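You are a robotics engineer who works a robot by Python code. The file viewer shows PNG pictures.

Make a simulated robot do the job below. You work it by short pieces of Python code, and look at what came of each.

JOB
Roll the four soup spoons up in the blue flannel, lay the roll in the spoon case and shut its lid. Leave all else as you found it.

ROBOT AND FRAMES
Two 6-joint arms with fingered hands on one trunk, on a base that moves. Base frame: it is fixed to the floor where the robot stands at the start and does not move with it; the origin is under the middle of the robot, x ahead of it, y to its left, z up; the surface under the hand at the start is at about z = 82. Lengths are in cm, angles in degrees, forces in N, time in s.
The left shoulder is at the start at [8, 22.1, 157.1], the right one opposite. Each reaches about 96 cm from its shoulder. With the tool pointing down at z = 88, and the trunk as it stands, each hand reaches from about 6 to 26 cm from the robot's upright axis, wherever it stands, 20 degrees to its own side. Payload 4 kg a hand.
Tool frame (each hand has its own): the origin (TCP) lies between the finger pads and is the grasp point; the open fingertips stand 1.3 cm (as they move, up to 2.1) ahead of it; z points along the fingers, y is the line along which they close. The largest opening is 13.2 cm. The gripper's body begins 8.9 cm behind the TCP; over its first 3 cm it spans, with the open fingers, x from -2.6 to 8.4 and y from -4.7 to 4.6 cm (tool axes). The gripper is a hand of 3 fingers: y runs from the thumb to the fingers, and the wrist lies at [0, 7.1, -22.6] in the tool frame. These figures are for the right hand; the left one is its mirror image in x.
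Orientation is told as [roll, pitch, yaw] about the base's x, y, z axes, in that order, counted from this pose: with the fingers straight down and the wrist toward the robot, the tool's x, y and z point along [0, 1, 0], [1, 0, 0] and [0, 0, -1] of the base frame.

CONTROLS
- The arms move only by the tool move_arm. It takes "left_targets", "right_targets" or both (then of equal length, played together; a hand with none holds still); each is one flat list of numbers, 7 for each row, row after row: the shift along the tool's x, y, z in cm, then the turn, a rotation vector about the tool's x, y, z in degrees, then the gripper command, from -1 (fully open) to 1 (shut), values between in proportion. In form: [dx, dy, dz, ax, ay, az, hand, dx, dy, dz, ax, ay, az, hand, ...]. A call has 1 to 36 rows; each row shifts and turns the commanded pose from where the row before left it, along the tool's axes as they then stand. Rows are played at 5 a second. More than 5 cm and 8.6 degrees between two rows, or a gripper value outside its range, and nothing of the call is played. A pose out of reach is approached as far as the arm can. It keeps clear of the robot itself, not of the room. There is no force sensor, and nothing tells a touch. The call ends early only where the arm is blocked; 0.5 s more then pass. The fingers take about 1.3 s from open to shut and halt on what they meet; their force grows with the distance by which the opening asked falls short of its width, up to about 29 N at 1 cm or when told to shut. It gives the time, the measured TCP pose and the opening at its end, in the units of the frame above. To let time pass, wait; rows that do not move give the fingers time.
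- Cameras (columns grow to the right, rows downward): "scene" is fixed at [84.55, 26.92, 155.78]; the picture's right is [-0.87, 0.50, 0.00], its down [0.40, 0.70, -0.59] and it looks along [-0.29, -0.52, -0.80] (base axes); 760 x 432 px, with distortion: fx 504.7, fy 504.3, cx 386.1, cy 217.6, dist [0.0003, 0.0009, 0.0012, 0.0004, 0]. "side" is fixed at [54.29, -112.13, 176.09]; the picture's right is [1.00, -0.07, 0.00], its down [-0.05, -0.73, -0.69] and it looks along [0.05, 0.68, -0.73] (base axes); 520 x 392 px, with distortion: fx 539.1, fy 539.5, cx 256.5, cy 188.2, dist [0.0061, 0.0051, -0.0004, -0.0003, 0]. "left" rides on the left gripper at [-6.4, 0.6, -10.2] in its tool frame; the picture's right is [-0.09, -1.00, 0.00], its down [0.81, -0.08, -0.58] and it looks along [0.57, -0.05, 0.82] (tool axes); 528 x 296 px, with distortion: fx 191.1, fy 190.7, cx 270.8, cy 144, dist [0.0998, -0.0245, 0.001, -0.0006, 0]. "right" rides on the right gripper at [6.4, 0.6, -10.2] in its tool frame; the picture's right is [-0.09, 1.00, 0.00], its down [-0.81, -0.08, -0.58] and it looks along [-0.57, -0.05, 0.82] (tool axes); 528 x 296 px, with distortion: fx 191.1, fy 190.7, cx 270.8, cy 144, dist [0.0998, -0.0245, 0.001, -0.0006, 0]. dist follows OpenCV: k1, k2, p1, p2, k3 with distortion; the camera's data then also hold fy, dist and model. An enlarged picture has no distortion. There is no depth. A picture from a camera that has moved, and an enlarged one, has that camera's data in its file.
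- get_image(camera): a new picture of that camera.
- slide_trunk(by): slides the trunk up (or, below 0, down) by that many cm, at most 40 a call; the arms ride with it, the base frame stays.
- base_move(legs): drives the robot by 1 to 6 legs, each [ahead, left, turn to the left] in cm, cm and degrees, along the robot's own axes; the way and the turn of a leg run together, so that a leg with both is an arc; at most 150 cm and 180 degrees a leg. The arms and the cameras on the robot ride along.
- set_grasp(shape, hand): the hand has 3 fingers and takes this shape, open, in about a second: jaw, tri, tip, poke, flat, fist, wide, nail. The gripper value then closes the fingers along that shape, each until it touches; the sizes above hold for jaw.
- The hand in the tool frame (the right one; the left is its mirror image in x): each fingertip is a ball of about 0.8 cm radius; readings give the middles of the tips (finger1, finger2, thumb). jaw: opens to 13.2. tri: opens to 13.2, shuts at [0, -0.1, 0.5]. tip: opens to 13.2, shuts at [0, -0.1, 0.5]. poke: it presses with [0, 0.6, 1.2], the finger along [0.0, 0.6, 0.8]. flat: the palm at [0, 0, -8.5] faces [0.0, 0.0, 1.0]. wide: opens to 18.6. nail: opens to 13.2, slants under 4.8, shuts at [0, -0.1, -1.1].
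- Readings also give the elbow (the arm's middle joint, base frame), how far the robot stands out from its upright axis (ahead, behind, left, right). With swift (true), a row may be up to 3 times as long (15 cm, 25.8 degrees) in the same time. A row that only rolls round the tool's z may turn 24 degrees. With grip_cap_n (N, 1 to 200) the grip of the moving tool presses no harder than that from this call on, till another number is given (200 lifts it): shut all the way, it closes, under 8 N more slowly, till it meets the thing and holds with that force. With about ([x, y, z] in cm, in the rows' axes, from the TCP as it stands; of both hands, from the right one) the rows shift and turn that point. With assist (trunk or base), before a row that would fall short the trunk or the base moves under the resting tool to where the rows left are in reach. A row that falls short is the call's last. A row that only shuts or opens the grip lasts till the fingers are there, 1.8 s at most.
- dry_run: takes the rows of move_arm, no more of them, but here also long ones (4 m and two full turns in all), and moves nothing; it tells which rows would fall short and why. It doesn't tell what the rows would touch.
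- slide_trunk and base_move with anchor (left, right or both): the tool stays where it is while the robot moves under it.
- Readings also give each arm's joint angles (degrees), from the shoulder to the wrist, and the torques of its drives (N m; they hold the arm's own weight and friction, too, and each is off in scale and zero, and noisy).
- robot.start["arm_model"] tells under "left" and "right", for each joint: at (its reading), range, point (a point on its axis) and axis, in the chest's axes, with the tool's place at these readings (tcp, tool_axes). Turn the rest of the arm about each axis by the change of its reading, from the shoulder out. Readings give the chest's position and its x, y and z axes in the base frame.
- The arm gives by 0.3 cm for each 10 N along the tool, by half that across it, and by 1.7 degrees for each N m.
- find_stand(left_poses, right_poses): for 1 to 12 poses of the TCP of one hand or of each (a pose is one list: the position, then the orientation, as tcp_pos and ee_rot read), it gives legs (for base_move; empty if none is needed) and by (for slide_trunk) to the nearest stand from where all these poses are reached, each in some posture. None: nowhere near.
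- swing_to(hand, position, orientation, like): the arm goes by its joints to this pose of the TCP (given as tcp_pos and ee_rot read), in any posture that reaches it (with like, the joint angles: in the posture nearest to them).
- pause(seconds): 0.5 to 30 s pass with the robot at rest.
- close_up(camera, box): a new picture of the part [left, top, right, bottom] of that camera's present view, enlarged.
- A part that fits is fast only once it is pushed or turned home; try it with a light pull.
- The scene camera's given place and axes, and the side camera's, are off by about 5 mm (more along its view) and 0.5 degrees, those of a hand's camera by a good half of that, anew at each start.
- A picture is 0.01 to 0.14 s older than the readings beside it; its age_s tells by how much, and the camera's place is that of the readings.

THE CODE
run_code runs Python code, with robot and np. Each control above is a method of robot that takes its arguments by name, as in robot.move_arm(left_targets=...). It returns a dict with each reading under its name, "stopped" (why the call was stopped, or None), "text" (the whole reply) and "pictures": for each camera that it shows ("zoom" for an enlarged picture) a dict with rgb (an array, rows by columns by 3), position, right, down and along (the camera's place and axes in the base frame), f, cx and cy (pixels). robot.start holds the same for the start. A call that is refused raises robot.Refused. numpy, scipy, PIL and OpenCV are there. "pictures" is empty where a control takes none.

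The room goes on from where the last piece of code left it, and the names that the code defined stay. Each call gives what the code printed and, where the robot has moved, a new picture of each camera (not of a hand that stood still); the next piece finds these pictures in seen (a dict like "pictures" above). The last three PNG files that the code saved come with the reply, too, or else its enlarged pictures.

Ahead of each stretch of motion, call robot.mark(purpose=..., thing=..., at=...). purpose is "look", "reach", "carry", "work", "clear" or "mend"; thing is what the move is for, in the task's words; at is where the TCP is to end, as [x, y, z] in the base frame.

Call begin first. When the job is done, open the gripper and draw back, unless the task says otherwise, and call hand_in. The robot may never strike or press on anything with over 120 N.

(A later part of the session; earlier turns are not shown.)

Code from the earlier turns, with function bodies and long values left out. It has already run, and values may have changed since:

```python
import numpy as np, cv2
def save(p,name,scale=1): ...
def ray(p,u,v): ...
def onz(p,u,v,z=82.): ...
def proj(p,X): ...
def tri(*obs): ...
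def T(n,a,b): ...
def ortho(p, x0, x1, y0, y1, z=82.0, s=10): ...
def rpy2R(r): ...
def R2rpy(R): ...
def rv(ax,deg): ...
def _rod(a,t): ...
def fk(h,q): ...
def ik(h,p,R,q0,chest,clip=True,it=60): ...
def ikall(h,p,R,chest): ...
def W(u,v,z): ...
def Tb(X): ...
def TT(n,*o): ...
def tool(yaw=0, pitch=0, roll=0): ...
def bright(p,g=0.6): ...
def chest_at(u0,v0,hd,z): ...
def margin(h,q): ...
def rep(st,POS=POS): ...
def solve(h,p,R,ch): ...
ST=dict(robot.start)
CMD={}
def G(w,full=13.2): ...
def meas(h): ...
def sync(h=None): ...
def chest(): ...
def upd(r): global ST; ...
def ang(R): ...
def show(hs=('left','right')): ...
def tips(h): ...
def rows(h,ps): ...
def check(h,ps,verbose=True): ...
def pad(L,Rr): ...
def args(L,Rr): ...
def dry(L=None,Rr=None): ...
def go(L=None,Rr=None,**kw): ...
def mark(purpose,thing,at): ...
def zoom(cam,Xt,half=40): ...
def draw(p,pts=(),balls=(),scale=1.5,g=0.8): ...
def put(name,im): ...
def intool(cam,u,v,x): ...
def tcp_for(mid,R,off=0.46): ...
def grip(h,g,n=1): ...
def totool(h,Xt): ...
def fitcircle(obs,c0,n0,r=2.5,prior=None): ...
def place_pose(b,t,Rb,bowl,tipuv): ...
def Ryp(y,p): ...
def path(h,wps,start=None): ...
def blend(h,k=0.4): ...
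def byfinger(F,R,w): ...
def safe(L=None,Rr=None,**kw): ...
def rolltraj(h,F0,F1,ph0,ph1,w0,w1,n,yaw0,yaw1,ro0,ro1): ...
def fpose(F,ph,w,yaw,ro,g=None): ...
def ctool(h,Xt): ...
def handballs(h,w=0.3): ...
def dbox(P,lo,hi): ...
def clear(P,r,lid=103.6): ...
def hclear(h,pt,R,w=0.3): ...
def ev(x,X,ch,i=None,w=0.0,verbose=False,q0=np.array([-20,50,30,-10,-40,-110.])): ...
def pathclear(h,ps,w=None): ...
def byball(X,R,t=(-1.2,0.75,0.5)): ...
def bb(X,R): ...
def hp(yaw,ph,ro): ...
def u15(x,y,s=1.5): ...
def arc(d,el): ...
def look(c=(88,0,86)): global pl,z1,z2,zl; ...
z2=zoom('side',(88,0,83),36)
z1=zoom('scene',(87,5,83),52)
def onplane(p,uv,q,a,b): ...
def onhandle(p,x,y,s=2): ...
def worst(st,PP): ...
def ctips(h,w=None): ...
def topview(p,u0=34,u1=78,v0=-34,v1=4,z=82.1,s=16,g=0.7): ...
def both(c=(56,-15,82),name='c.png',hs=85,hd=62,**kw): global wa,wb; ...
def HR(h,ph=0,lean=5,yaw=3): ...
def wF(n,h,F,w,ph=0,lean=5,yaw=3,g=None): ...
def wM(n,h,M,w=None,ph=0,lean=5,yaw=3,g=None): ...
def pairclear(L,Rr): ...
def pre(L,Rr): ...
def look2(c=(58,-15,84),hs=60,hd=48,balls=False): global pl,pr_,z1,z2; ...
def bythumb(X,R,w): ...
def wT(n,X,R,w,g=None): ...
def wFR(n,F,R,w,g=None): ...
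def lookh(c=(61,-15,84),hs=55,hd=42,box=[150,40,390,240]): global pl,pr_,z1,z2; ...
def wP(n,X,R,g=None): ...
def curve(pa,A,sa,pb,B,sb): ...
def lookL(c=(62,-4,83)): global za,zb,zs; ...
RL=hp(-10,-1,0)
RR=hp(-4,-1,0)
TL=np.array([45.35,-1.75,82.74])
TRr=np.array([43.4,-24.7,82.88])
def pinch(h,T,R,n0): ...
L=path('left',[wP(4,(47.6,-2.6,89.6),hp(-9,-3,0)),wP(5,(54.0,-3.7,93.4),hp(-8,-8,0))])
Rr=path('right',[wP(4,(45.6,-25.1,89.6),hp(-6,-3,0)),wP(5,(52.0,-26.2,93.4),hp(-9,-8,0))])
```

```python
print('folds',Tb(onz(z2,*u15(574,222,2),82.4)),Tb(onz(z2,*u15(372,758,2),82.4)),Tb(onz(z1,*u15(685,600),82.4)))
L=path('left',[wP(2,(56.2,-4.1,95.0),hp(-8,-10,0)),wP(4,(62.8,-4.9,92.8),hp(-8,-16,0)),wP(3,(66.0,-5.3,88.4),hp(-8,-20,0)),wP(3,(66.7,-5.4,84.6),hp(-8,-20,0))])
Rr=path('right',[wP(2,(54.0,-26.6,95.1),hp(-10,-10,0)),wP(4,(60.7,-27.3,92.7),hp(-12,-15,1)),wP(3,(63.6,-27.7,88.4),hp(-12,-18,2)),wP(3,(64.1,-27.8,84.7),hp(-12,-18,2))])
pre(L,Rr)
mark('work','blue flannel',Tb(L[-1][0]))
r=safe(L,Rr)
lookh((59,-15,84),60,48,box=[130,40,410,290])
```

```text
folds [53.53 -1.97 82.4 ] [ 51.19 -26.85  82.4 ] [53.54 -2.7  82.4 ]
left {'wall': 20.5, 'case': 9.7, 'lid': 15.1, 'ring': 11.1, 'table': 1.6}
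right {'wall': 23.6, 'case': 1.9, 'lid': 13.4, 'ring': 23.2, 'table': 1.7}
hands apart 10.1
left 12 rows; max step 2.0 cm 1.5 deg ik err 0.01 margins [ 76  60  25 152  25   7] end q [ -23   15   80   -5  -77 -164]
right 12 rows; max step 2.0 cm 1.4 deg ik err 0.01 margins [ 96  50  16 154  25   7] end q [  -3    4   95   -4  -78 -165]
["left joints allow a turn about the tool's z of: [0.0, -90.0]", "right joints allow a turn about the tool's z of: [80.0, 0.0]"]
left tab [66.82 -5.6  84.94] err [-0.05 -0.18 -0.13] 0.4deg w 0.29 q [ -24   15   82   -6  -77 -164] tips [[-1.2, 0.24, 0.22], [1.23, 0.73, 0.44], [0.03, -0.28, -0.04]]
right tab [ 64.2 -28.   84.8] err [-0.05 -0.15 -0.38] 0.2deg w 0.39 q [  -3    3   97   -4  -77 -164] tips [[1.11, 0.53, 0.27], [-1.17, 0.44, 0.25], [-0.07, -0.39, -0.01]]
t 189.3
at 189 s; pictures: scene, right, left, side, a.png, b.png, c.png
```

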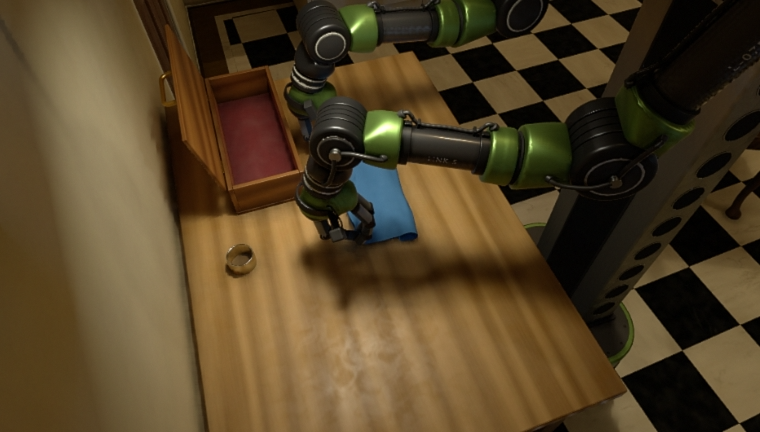

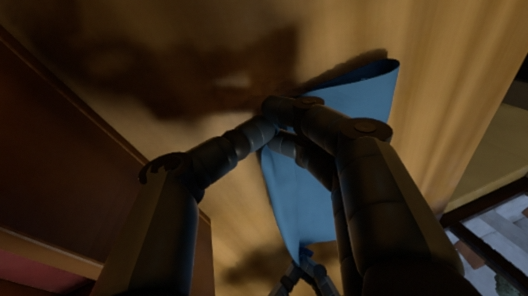

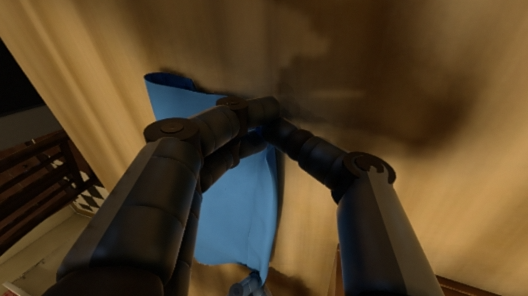

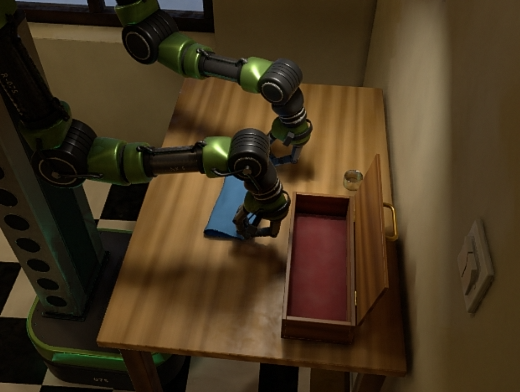

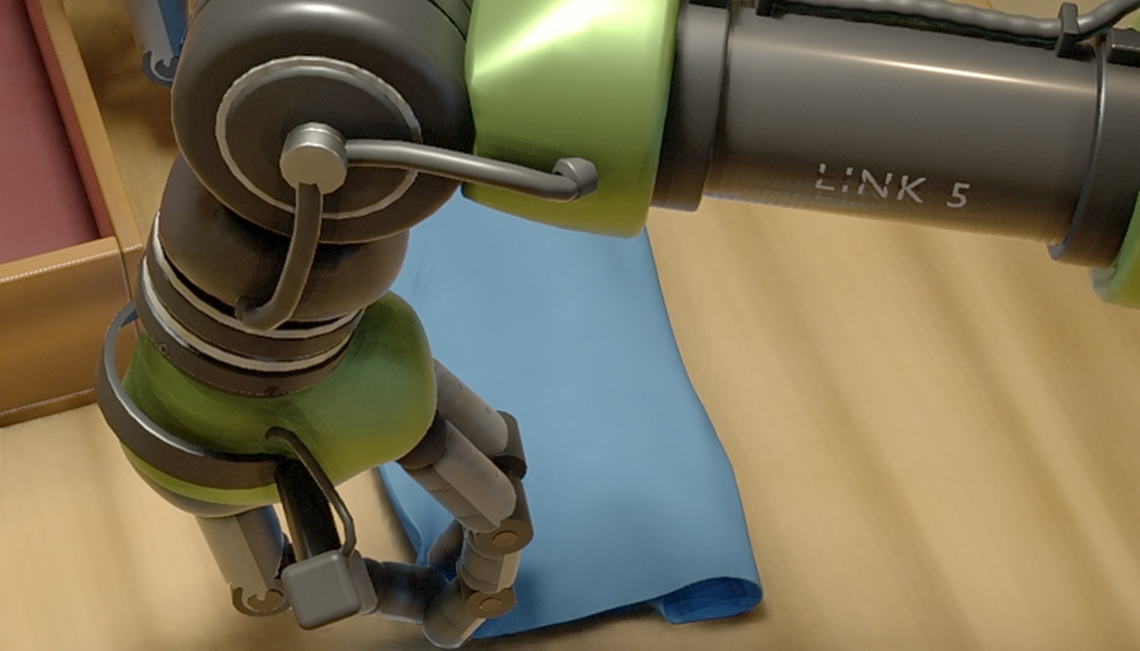

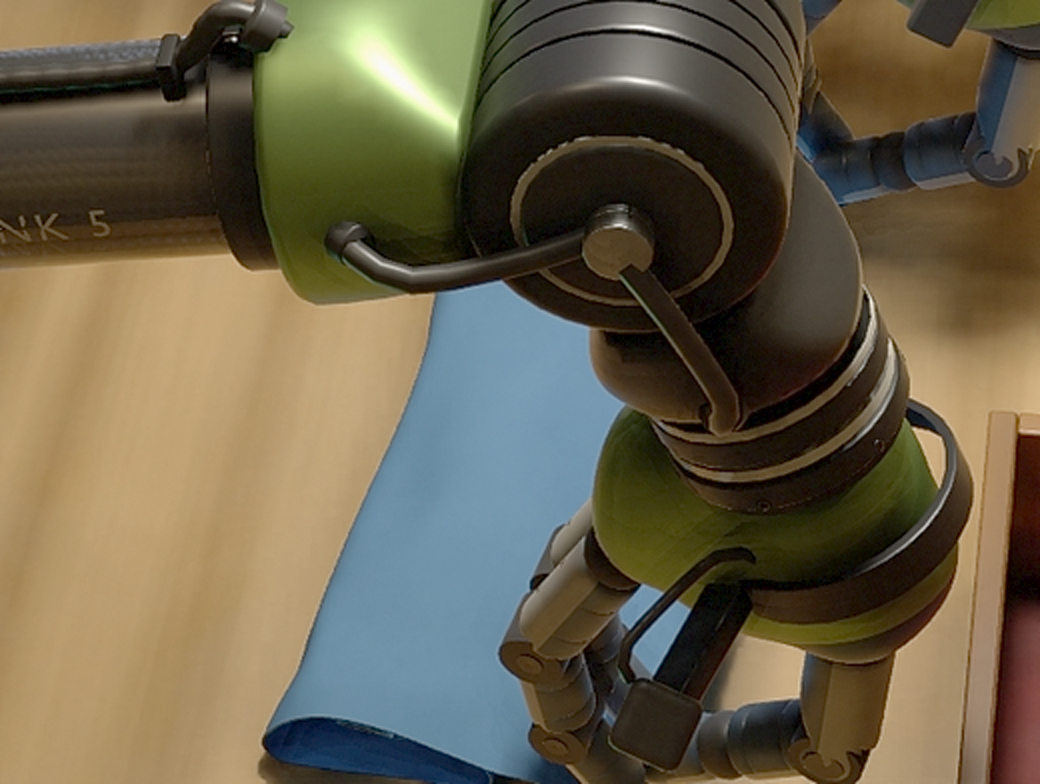

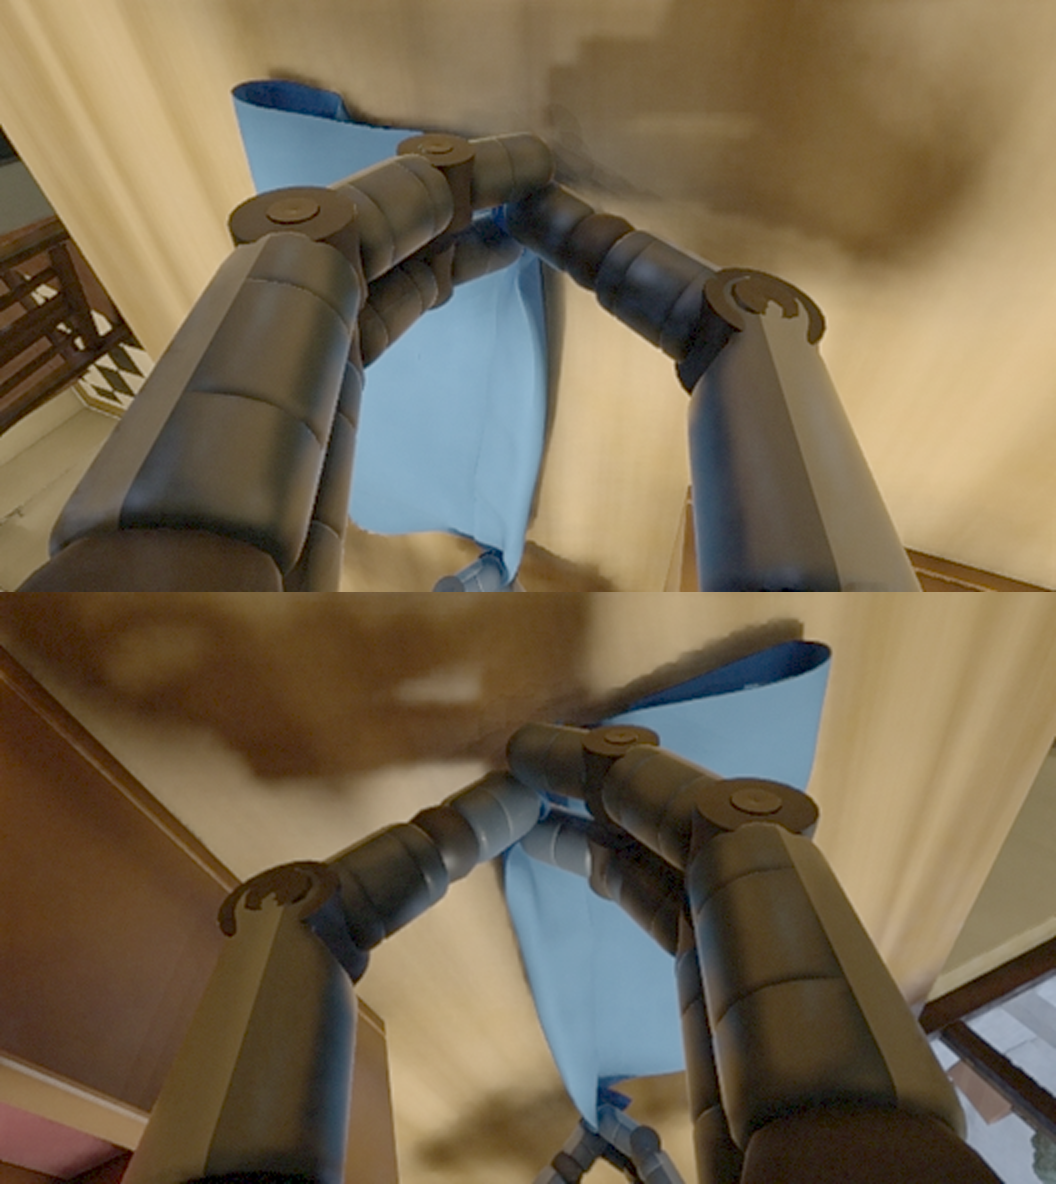

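```python
PP=[('lgrasp','left',W(56.5,-16.3,83.5),hp(-8,0,0)),('lup','left',W(63,-26,97),hp(-3,-5,0)),('lover','left',W(78,-34.6,94),hp(0,-10,0)),('lin','left',W(77.8,-34.6,85),hp(0,-18,0)),
    ('rgrasp','right',W(56.5,-16.3,83.5),hp(-8,0,0)),('rover','right',W(78,-34.6,94),hp(0,-10,0)),('rin','right',W(77.8,-34.6,85),hp(0,-18,0))]
for st in [(15.9,-8.9,0,144),(15.9,-8.9,0,135),(15,-20,0,144),(15,-30,0,144)]: rep(st,PP)
```

```text
(15.9, -8.9, 0, 144)
  lgrasp   [ -48    0   96  -27  -66 -135] err 0.0 marg 37
  lup      [ -49   23   88  -24  -86 -138] err 0.0 marg 29
  lover    [ -43   72   -7  -27  -43 -121] err 2.5 marg -9
  lin      [ -42   66   -6  -17  -43 -129] err 7.8 marg -8
  rgrasp   [ -32  -13  108  -27  -65 -135] err 0.0 marg 37
  rover    [  4  22  86   2 -78 176] err 0.0 marg -4
  rin      [  4  26  64   2 -69 176] err 0.0 marg -4
(15.9, -8.9, 0, 135)
  lgrasp   [ -48    2  109  -25  -79 -142] err 0.0 marg 30
  lup      [ -49   28   96  -25  -98 -143] err 0.0 marg 17
  lover    [ -43   68   17  -22  -64 -131] err 0.0 marg 15
  lin      [ -41   57   26  -14  -66 -135] err 4.7 marg 24
  rgrasp   [ -32  -11  122  -25  -79 -142] err 0.0 marg 25
  rover    [  4  26  95   2 -91 177] err 0.0 marg -5
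  rin      [  4  26  79   2 -83 176] err 0.0 marg -4
(15, -20, 0, 144)
  lgrasp   [ -33  -10  106  -19  -60 -150] err 0.0 marg 22
  lup      [ -39   13  103  -20  -87 -148] err 0.0 marg 24
  lover    [ -35   45   47  -18  -68 -141] err 0.0 marg 31
  lin      [ -34   52   20  -13  -54 -141] err 3.2 marg 18
  rgrasp   [ -46   -1   97  -33  -72 -123] err 0.0 marg 43
  rover    [  -8   24   83   -4  -77 -172] err 0.0 marg 0
  rin      [  -8   29   60   -3  -67 -172] err 0.0 marg 0
(15, -30, 0, 144)
  lgrasp   [ -16  -17  111   -6  -55 -171] err 0.0 marg 1
  lup      [ -27    5  113  -14  -86 -159] err 0.0 marg 13
  lover    [ -27   34   67  -14  -74 -152] err 0.0 marg 20
  lin      [ -26   43   36  -11  -59 -150] err 0.0 marg 22
  rgrasp   [ -54   11   82  -36  -75 -114] err 0.0 marg 40
  rover    [ -19   27   77   -9  -76 -161] err 0.0 marg 11
  rin      [ -18   33   53   -7  -65 -160] err 0.0 marg 12
at 189 s; pictures: none, as the robot has not moved
```

```python
L=path('left',[wP(3,(65.7,-5.3,83.3),hp(-8,-14,0)),(3,(66.0,-5.1,84.0),None,G(2.4)),(3,(66.2,-2.5,87.5),hp(-4,-8,-2),G(3.5)),(7,(60,9,93),hp(8,0,-6),G(4))])
Rr=path('right',[wP(3,(63.1,-27.7,83.5),hp(-12,-14,2)),(3,(63.4,-27.9,84.2),None,G(2.4)),(3,(63.2,-28.6,88.2),hp(-12,-9,2),G(4.0)),(7,(56.6,-17.0,89.5),hp(-9,0,0),G(8.4))])
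pre(L,Rr)
mark('clear','blue flannel',Tb(L[-1][0]))
r=safe(L,Rr)
lookh((59,-15,84),60,48,box=[100,0,440,296])
```

```text
left {'wall': 21.2, 'case': 9.7, 'lid': 15.7, 'ring': 11.5, 'table': 0.2}
right {'wall': 24.2, 'case': 2.3, 'lid': 13.9, 'ring': 23.4, 'table': 0.4}
hands apart 10.9
left 16 rows; max step 2.6 cm 2.5 deg ik err 0.00 margins [ 83  53  24 156  40   8] end q [  -6  -13  123   -5  -71 -164]
right 16 rows; max step 2.7 cm 1.7 deg ik err 0.02 margins [ 77  54  30 139  39   8] end q [ -30  -12  117  -25  -74 -141]
["left joints allow a turn about the tool's z of: [0.0, -80.0]", "right joints allow a turn about the tool's z of: [60.0, -20.0]"]
left tab [59.82  8.88 92.96] err [-0.18 -0.12 -0.04] 0.3deg w 3.85 q [  -6  -13  124   -5  -71 -164] tips [[-1.18, 2.81, 0.43], [1.28, 2.77, 0.59], [0.01, -2.97, 0.4]]
right tab [ 56.61 -17.    89.27] err [ 0.01  0.   -0.23] 0.5deg w 8.47 q [ -30  -13  118  -25  -74 -140] tips [[1.25, 4.9, 0.59], [-1.16, 4.86, 0.59], [0.03, -5.09, 0.4]]
t 194.0
at 194 s; pictures: scene, right, left, side, a.png, b.png, c.png
```

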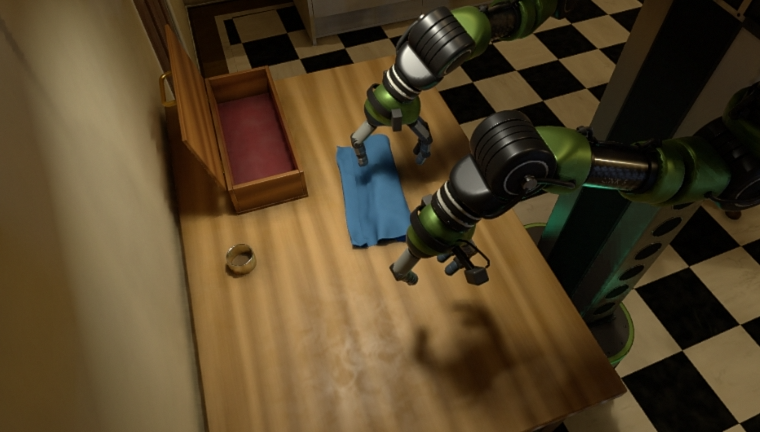

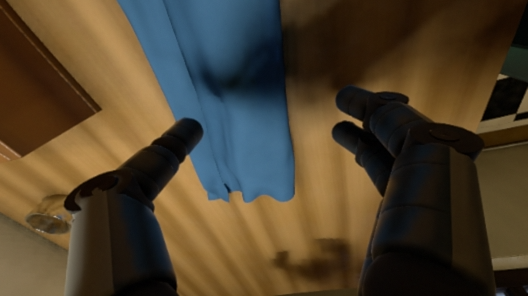

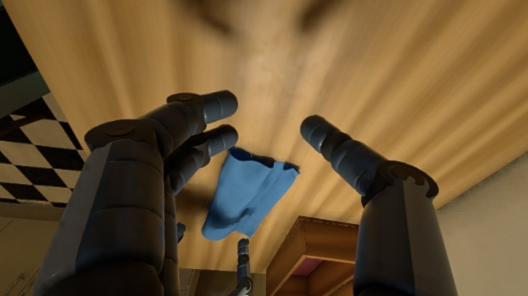

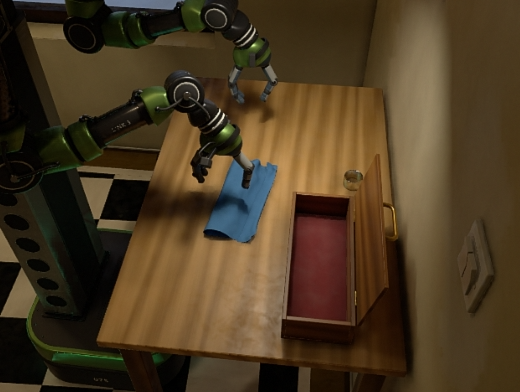

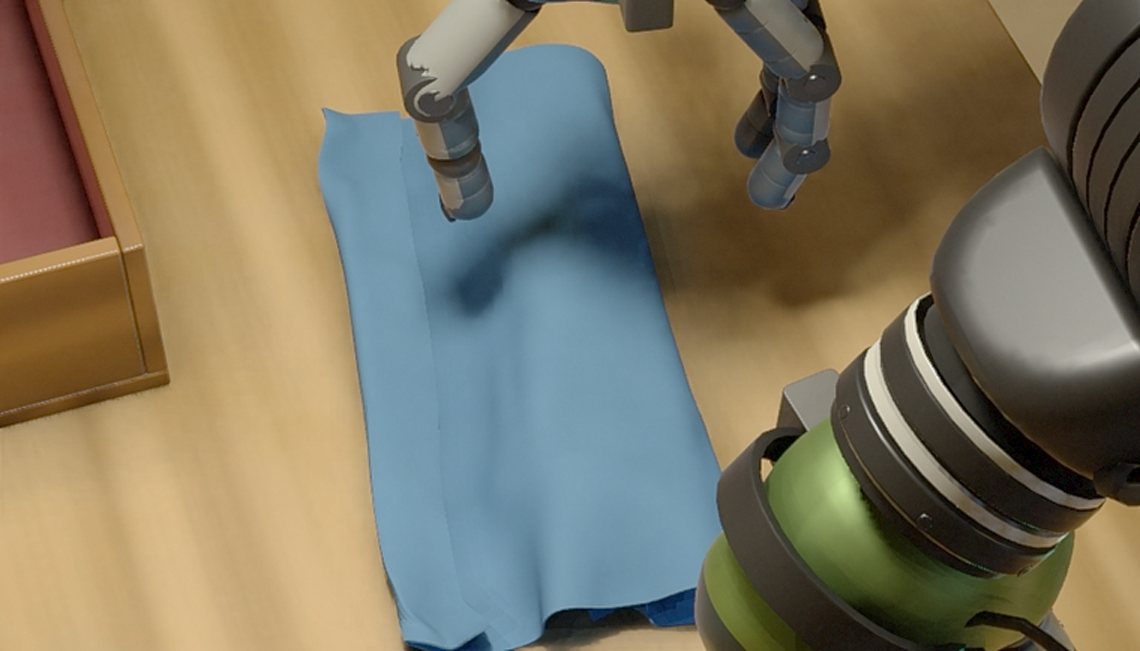

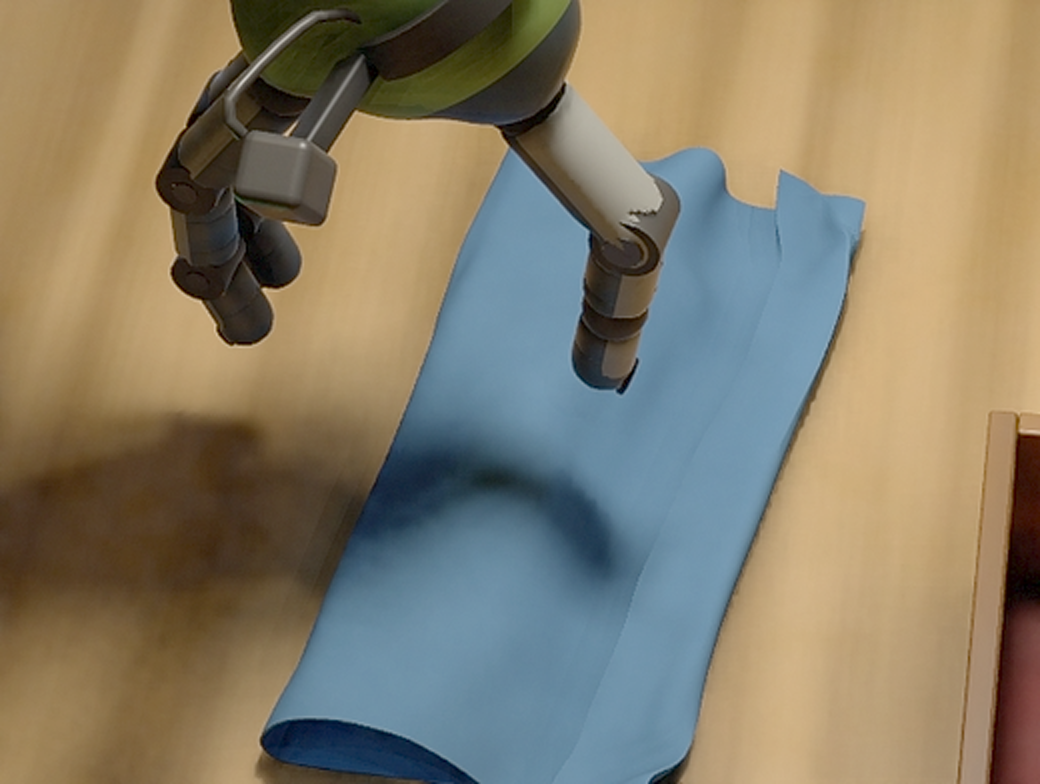

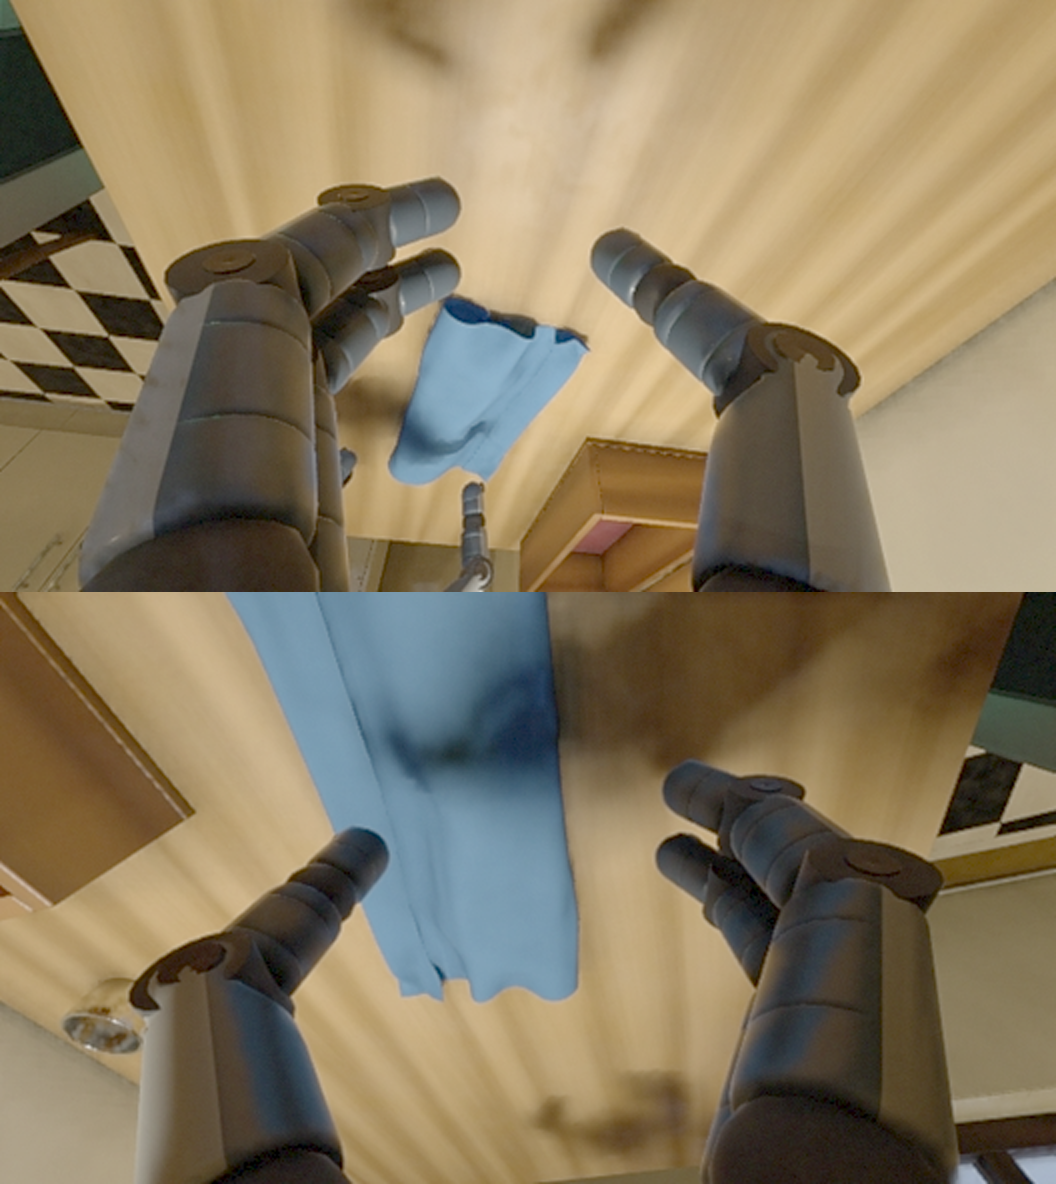

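```python
import inspect
look2((57,-16,84),hs=75,hd=56)
print(tips('right'),tips('left'))
print({k:ST[k] for k in ST if 'joint' in k})
```

```text
[[ 51.58 -17.43  88.67]
 [ 52.01 -15.06  88.68]
 [ 61.63 -17.86  88.88]] [[56.88  9.61 92.42]
 [57.26  7.17 92.51]
 [62.77  9.23 92.55]]
{'left_joint angles': [-6.2, -13.0, 0.0, 124.0, -5.0, -71.0, -163.7], 'left_joint torques': [0.32, 4.74, 0.7, 8.23, -0.04, 0.47, -0.01], 'right_joint angles': [-30.4, -12.6, 0.0, 117.7, -25.2, -73.6, -140.0], 'right_joint torques': [0.87, 6.2, 1.05, 8.18, -0.09, 0.49, -0.06], "left joints allow a turn about the tool's z of": [0.0, -80.0], "right joints allow a turn about the tool's z of": [60.0, -20.0]}
at 194 s; pictures: a.png, b.png, c.png
```

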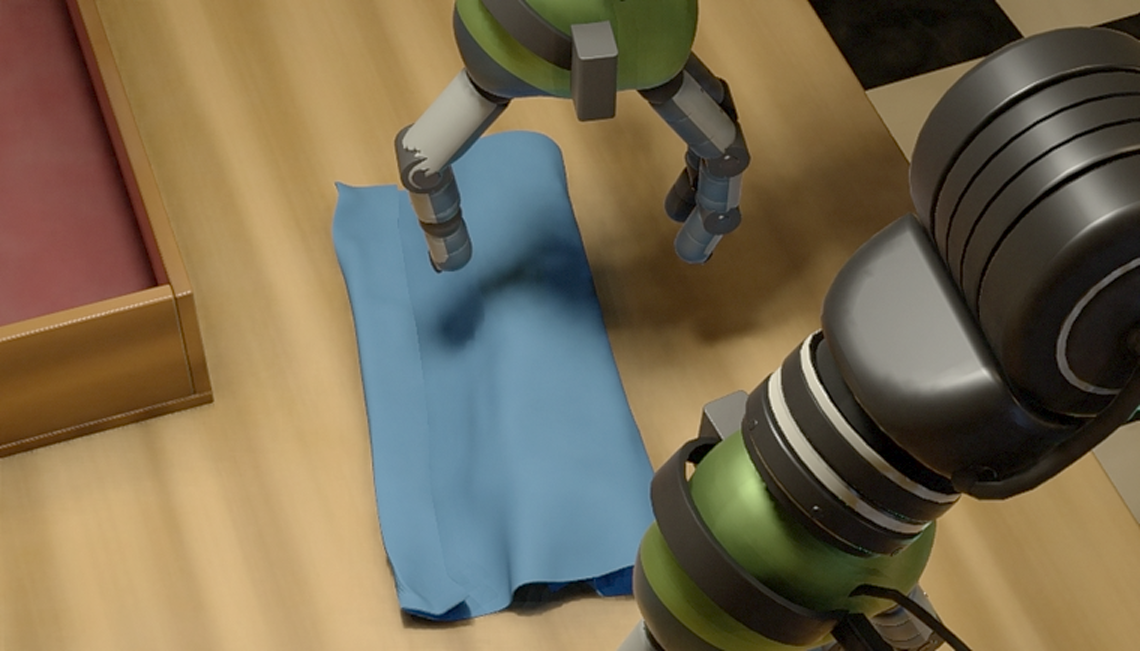

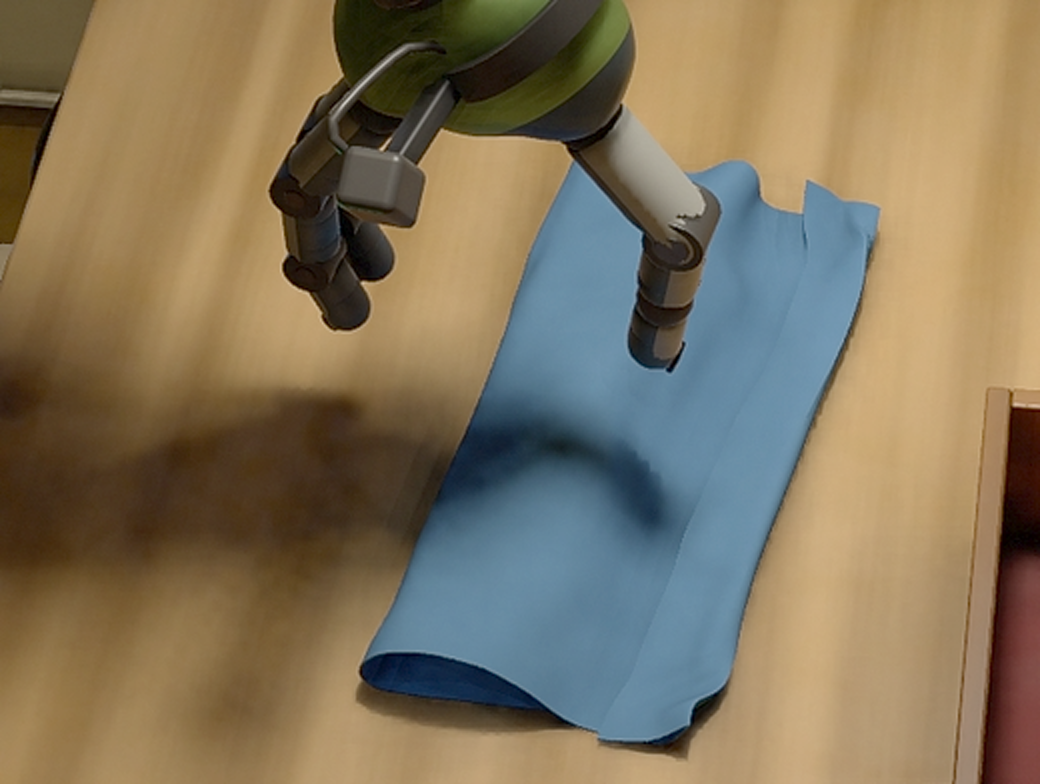

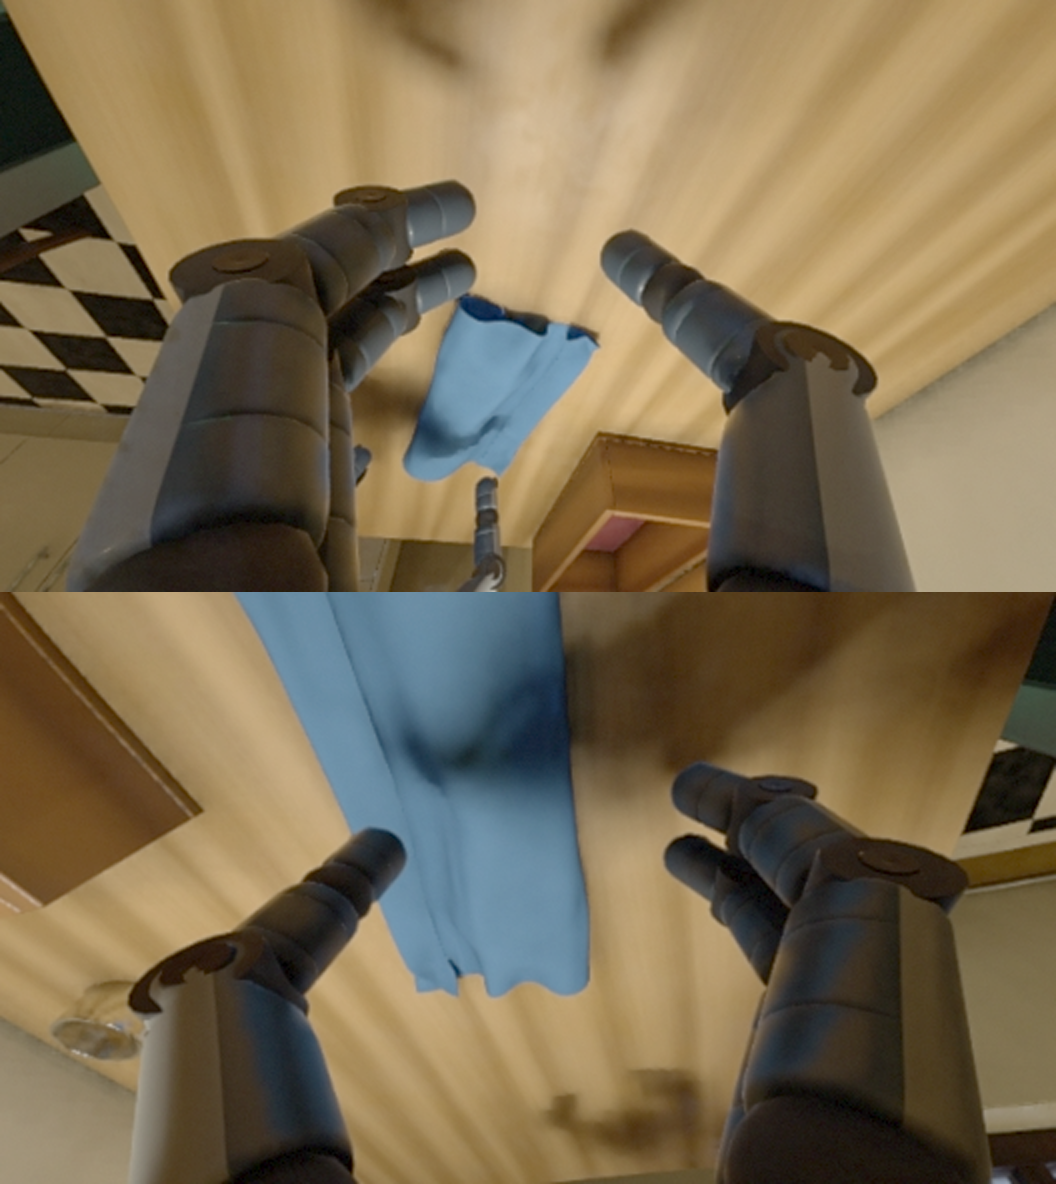

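```python
R0=hp(-9,0,0)
mark('reach','roll of flannel with the spoons',(56.4,-16.6,83.8))
Rr=path('right',[(3,(56.45,-16.7,85.6),R0,G(7.6)),(3,(56.4,-16.6,83.75),R0,G(7.5))])
pathclear('right',Rr)
r=safe(None,Rr)
print(tips('right'))
look2((57,-16,84),hs=60,hd=46)
```

```text
right {'wall': 33.0, 'case': 8.8, 'lid': 22.0, 'ring': 22.3, 'table': 0.4}
right 6 rows; max step 1.6 cm 0.0 deg ik err 0.01 margins [ 76  53  31 137  43  32] end q [ -31  -13  108  -27  -65 -136]
["right joints allow a turn about the tool's z of: [80.0, -20.0]"]
right tab [ 56.5  -16.61  83.53] err [ 0.1  -0.01 -0.22] 160.0deg w 7.63 q [ -31  -13  108  -27  -65 -135] tips [[1.16, 4.57, 0.58], [-1.22, 4.64, 0.56], [0.02, -4.7, 0.35]]
t 195.6
[[ 61.06 -17.81  82.95]
 [ 59.97 -19.92  82.96]
 [ 52.4  -14.31  83.19]]
at 196 s; pictures: scene, right, side, a.png, b.png, c.png
```

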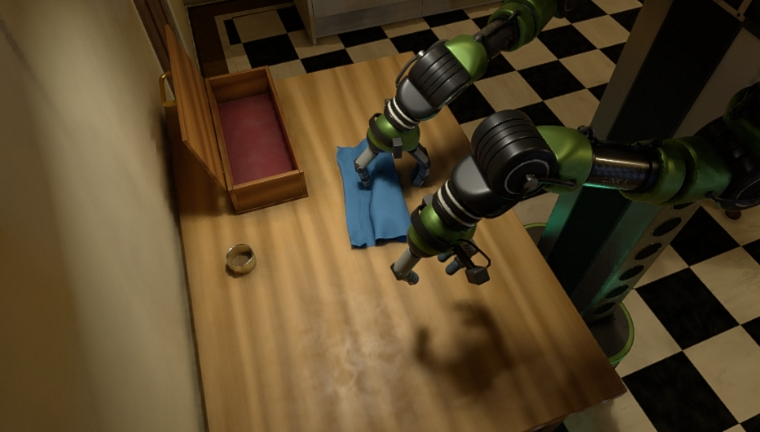

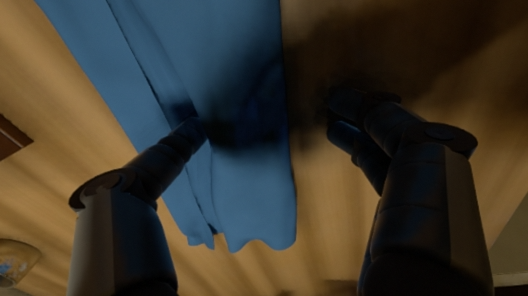

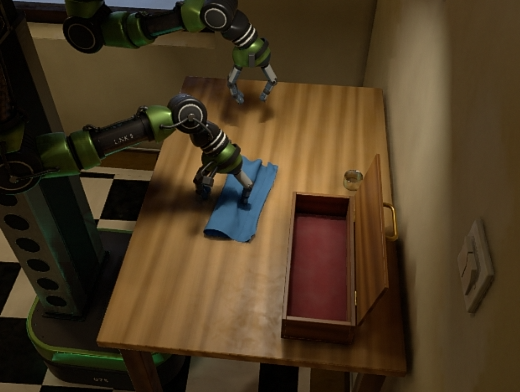

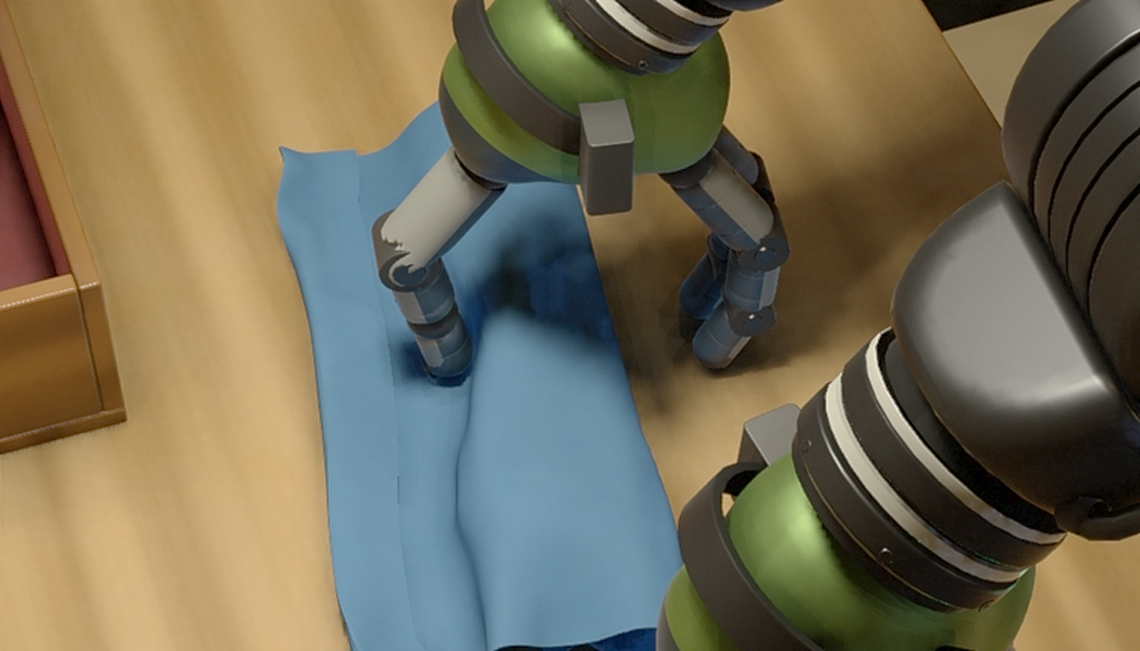

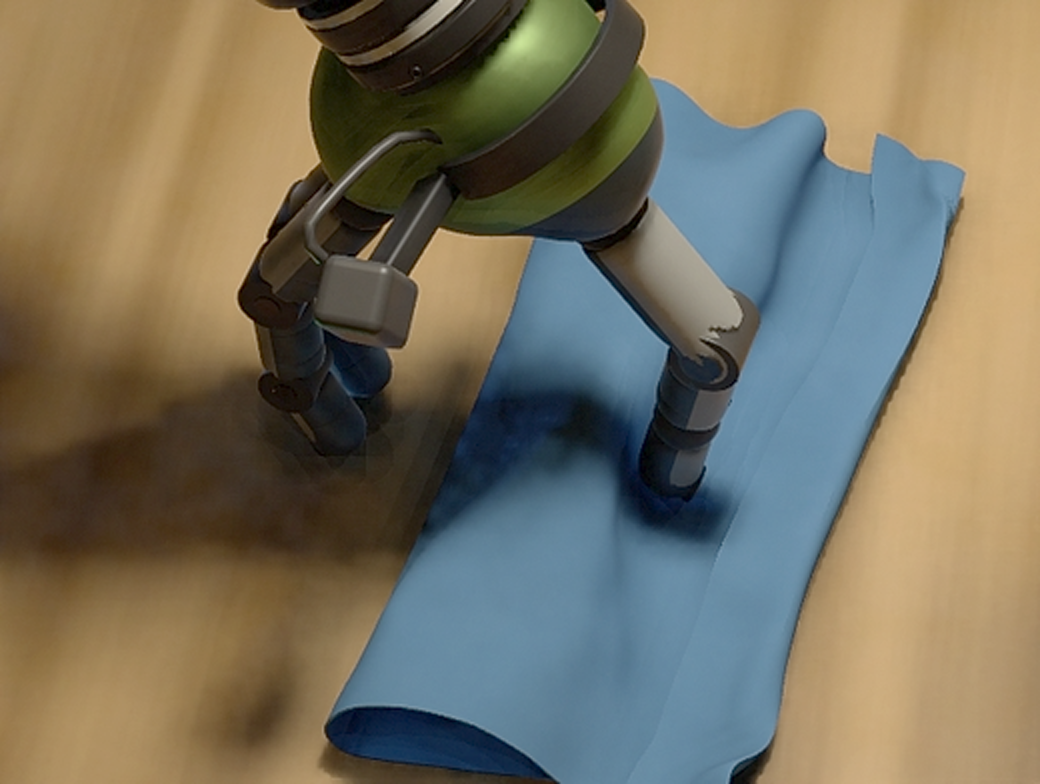

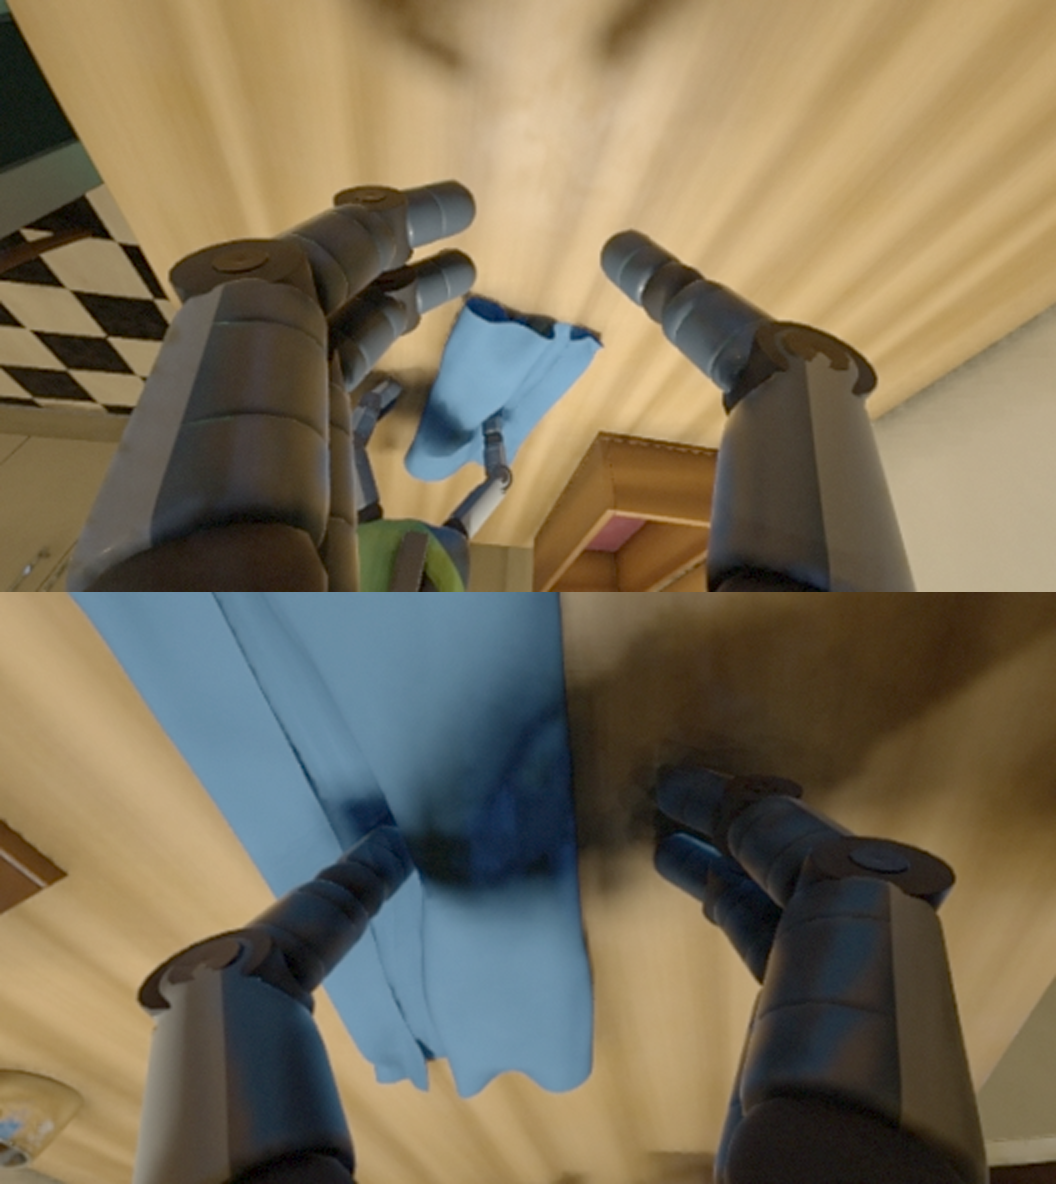

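```python
R0=np.array([[0,1,0],[1,0,0],[0,0,-1.]]).T
Rg=hp(-9,0,0)
print(ang(CMD['right'][1].T@Rg)); show(['right']); print(tips('right'))
mark('reach','roll of flannel with the spoons',(56.7,-16.6,83.6))
Rr=path('right',[(4,(56.7,-16.65,83.72),Rg,G(3.5)),(3,(56.7,-16.65,83.72),Rg,1.0),(2,None,None,1.0)])
r=safe(None,Rr,grip_cap_n=15)
print(tips('right'))
look2((57,-16,84),hs=70,hd=52)
```

```text
2.6571994013052173e-15
right tab [ 56.5  -16.61  83.53] err [ 0.1  -0.01 -0.22] 0.4deg w 7.63 q [ -31  -13  108  -27  -65 -135] tips [[1.16, 4.57, 0.58], [-1.22, 4.64, 0.56], [0.02, -4.7, 0.35]]
t 195.6
[[ 51.8  -17.01  82.95]
 [ 52.12 -14.65  82.97]
 [ 61.13 -17.4   83.18]]
right 9 rows; max step 0.1 cm 0.0 deg ik err 0.00 margins [ 76  53  39 137  50  36] end q [ -30  -12  108  -27  -65 -136]
["right joints allow a turn about the tool's z of: [80.0, -20.0]"]
right tab [ 56.79 -16.62  83.55] err [ 0.09  0.03 -0.17] 0.4deg w 1.26 q [ -31  -13  108  -27  -65 -135] tips [[1.2, 1.19, 0.34], [-1.18, 0.99, 0.39], [0.04, -1.29, 0.28]]
t 200.2
[[ 55.42 -17.61  83.21]
 [ 56.   -15.29  83.16]
 [ 58.05 -16.87  83.27]]
at 200 s; pictures: scene, right, side, a.png, b.png, c.png
```

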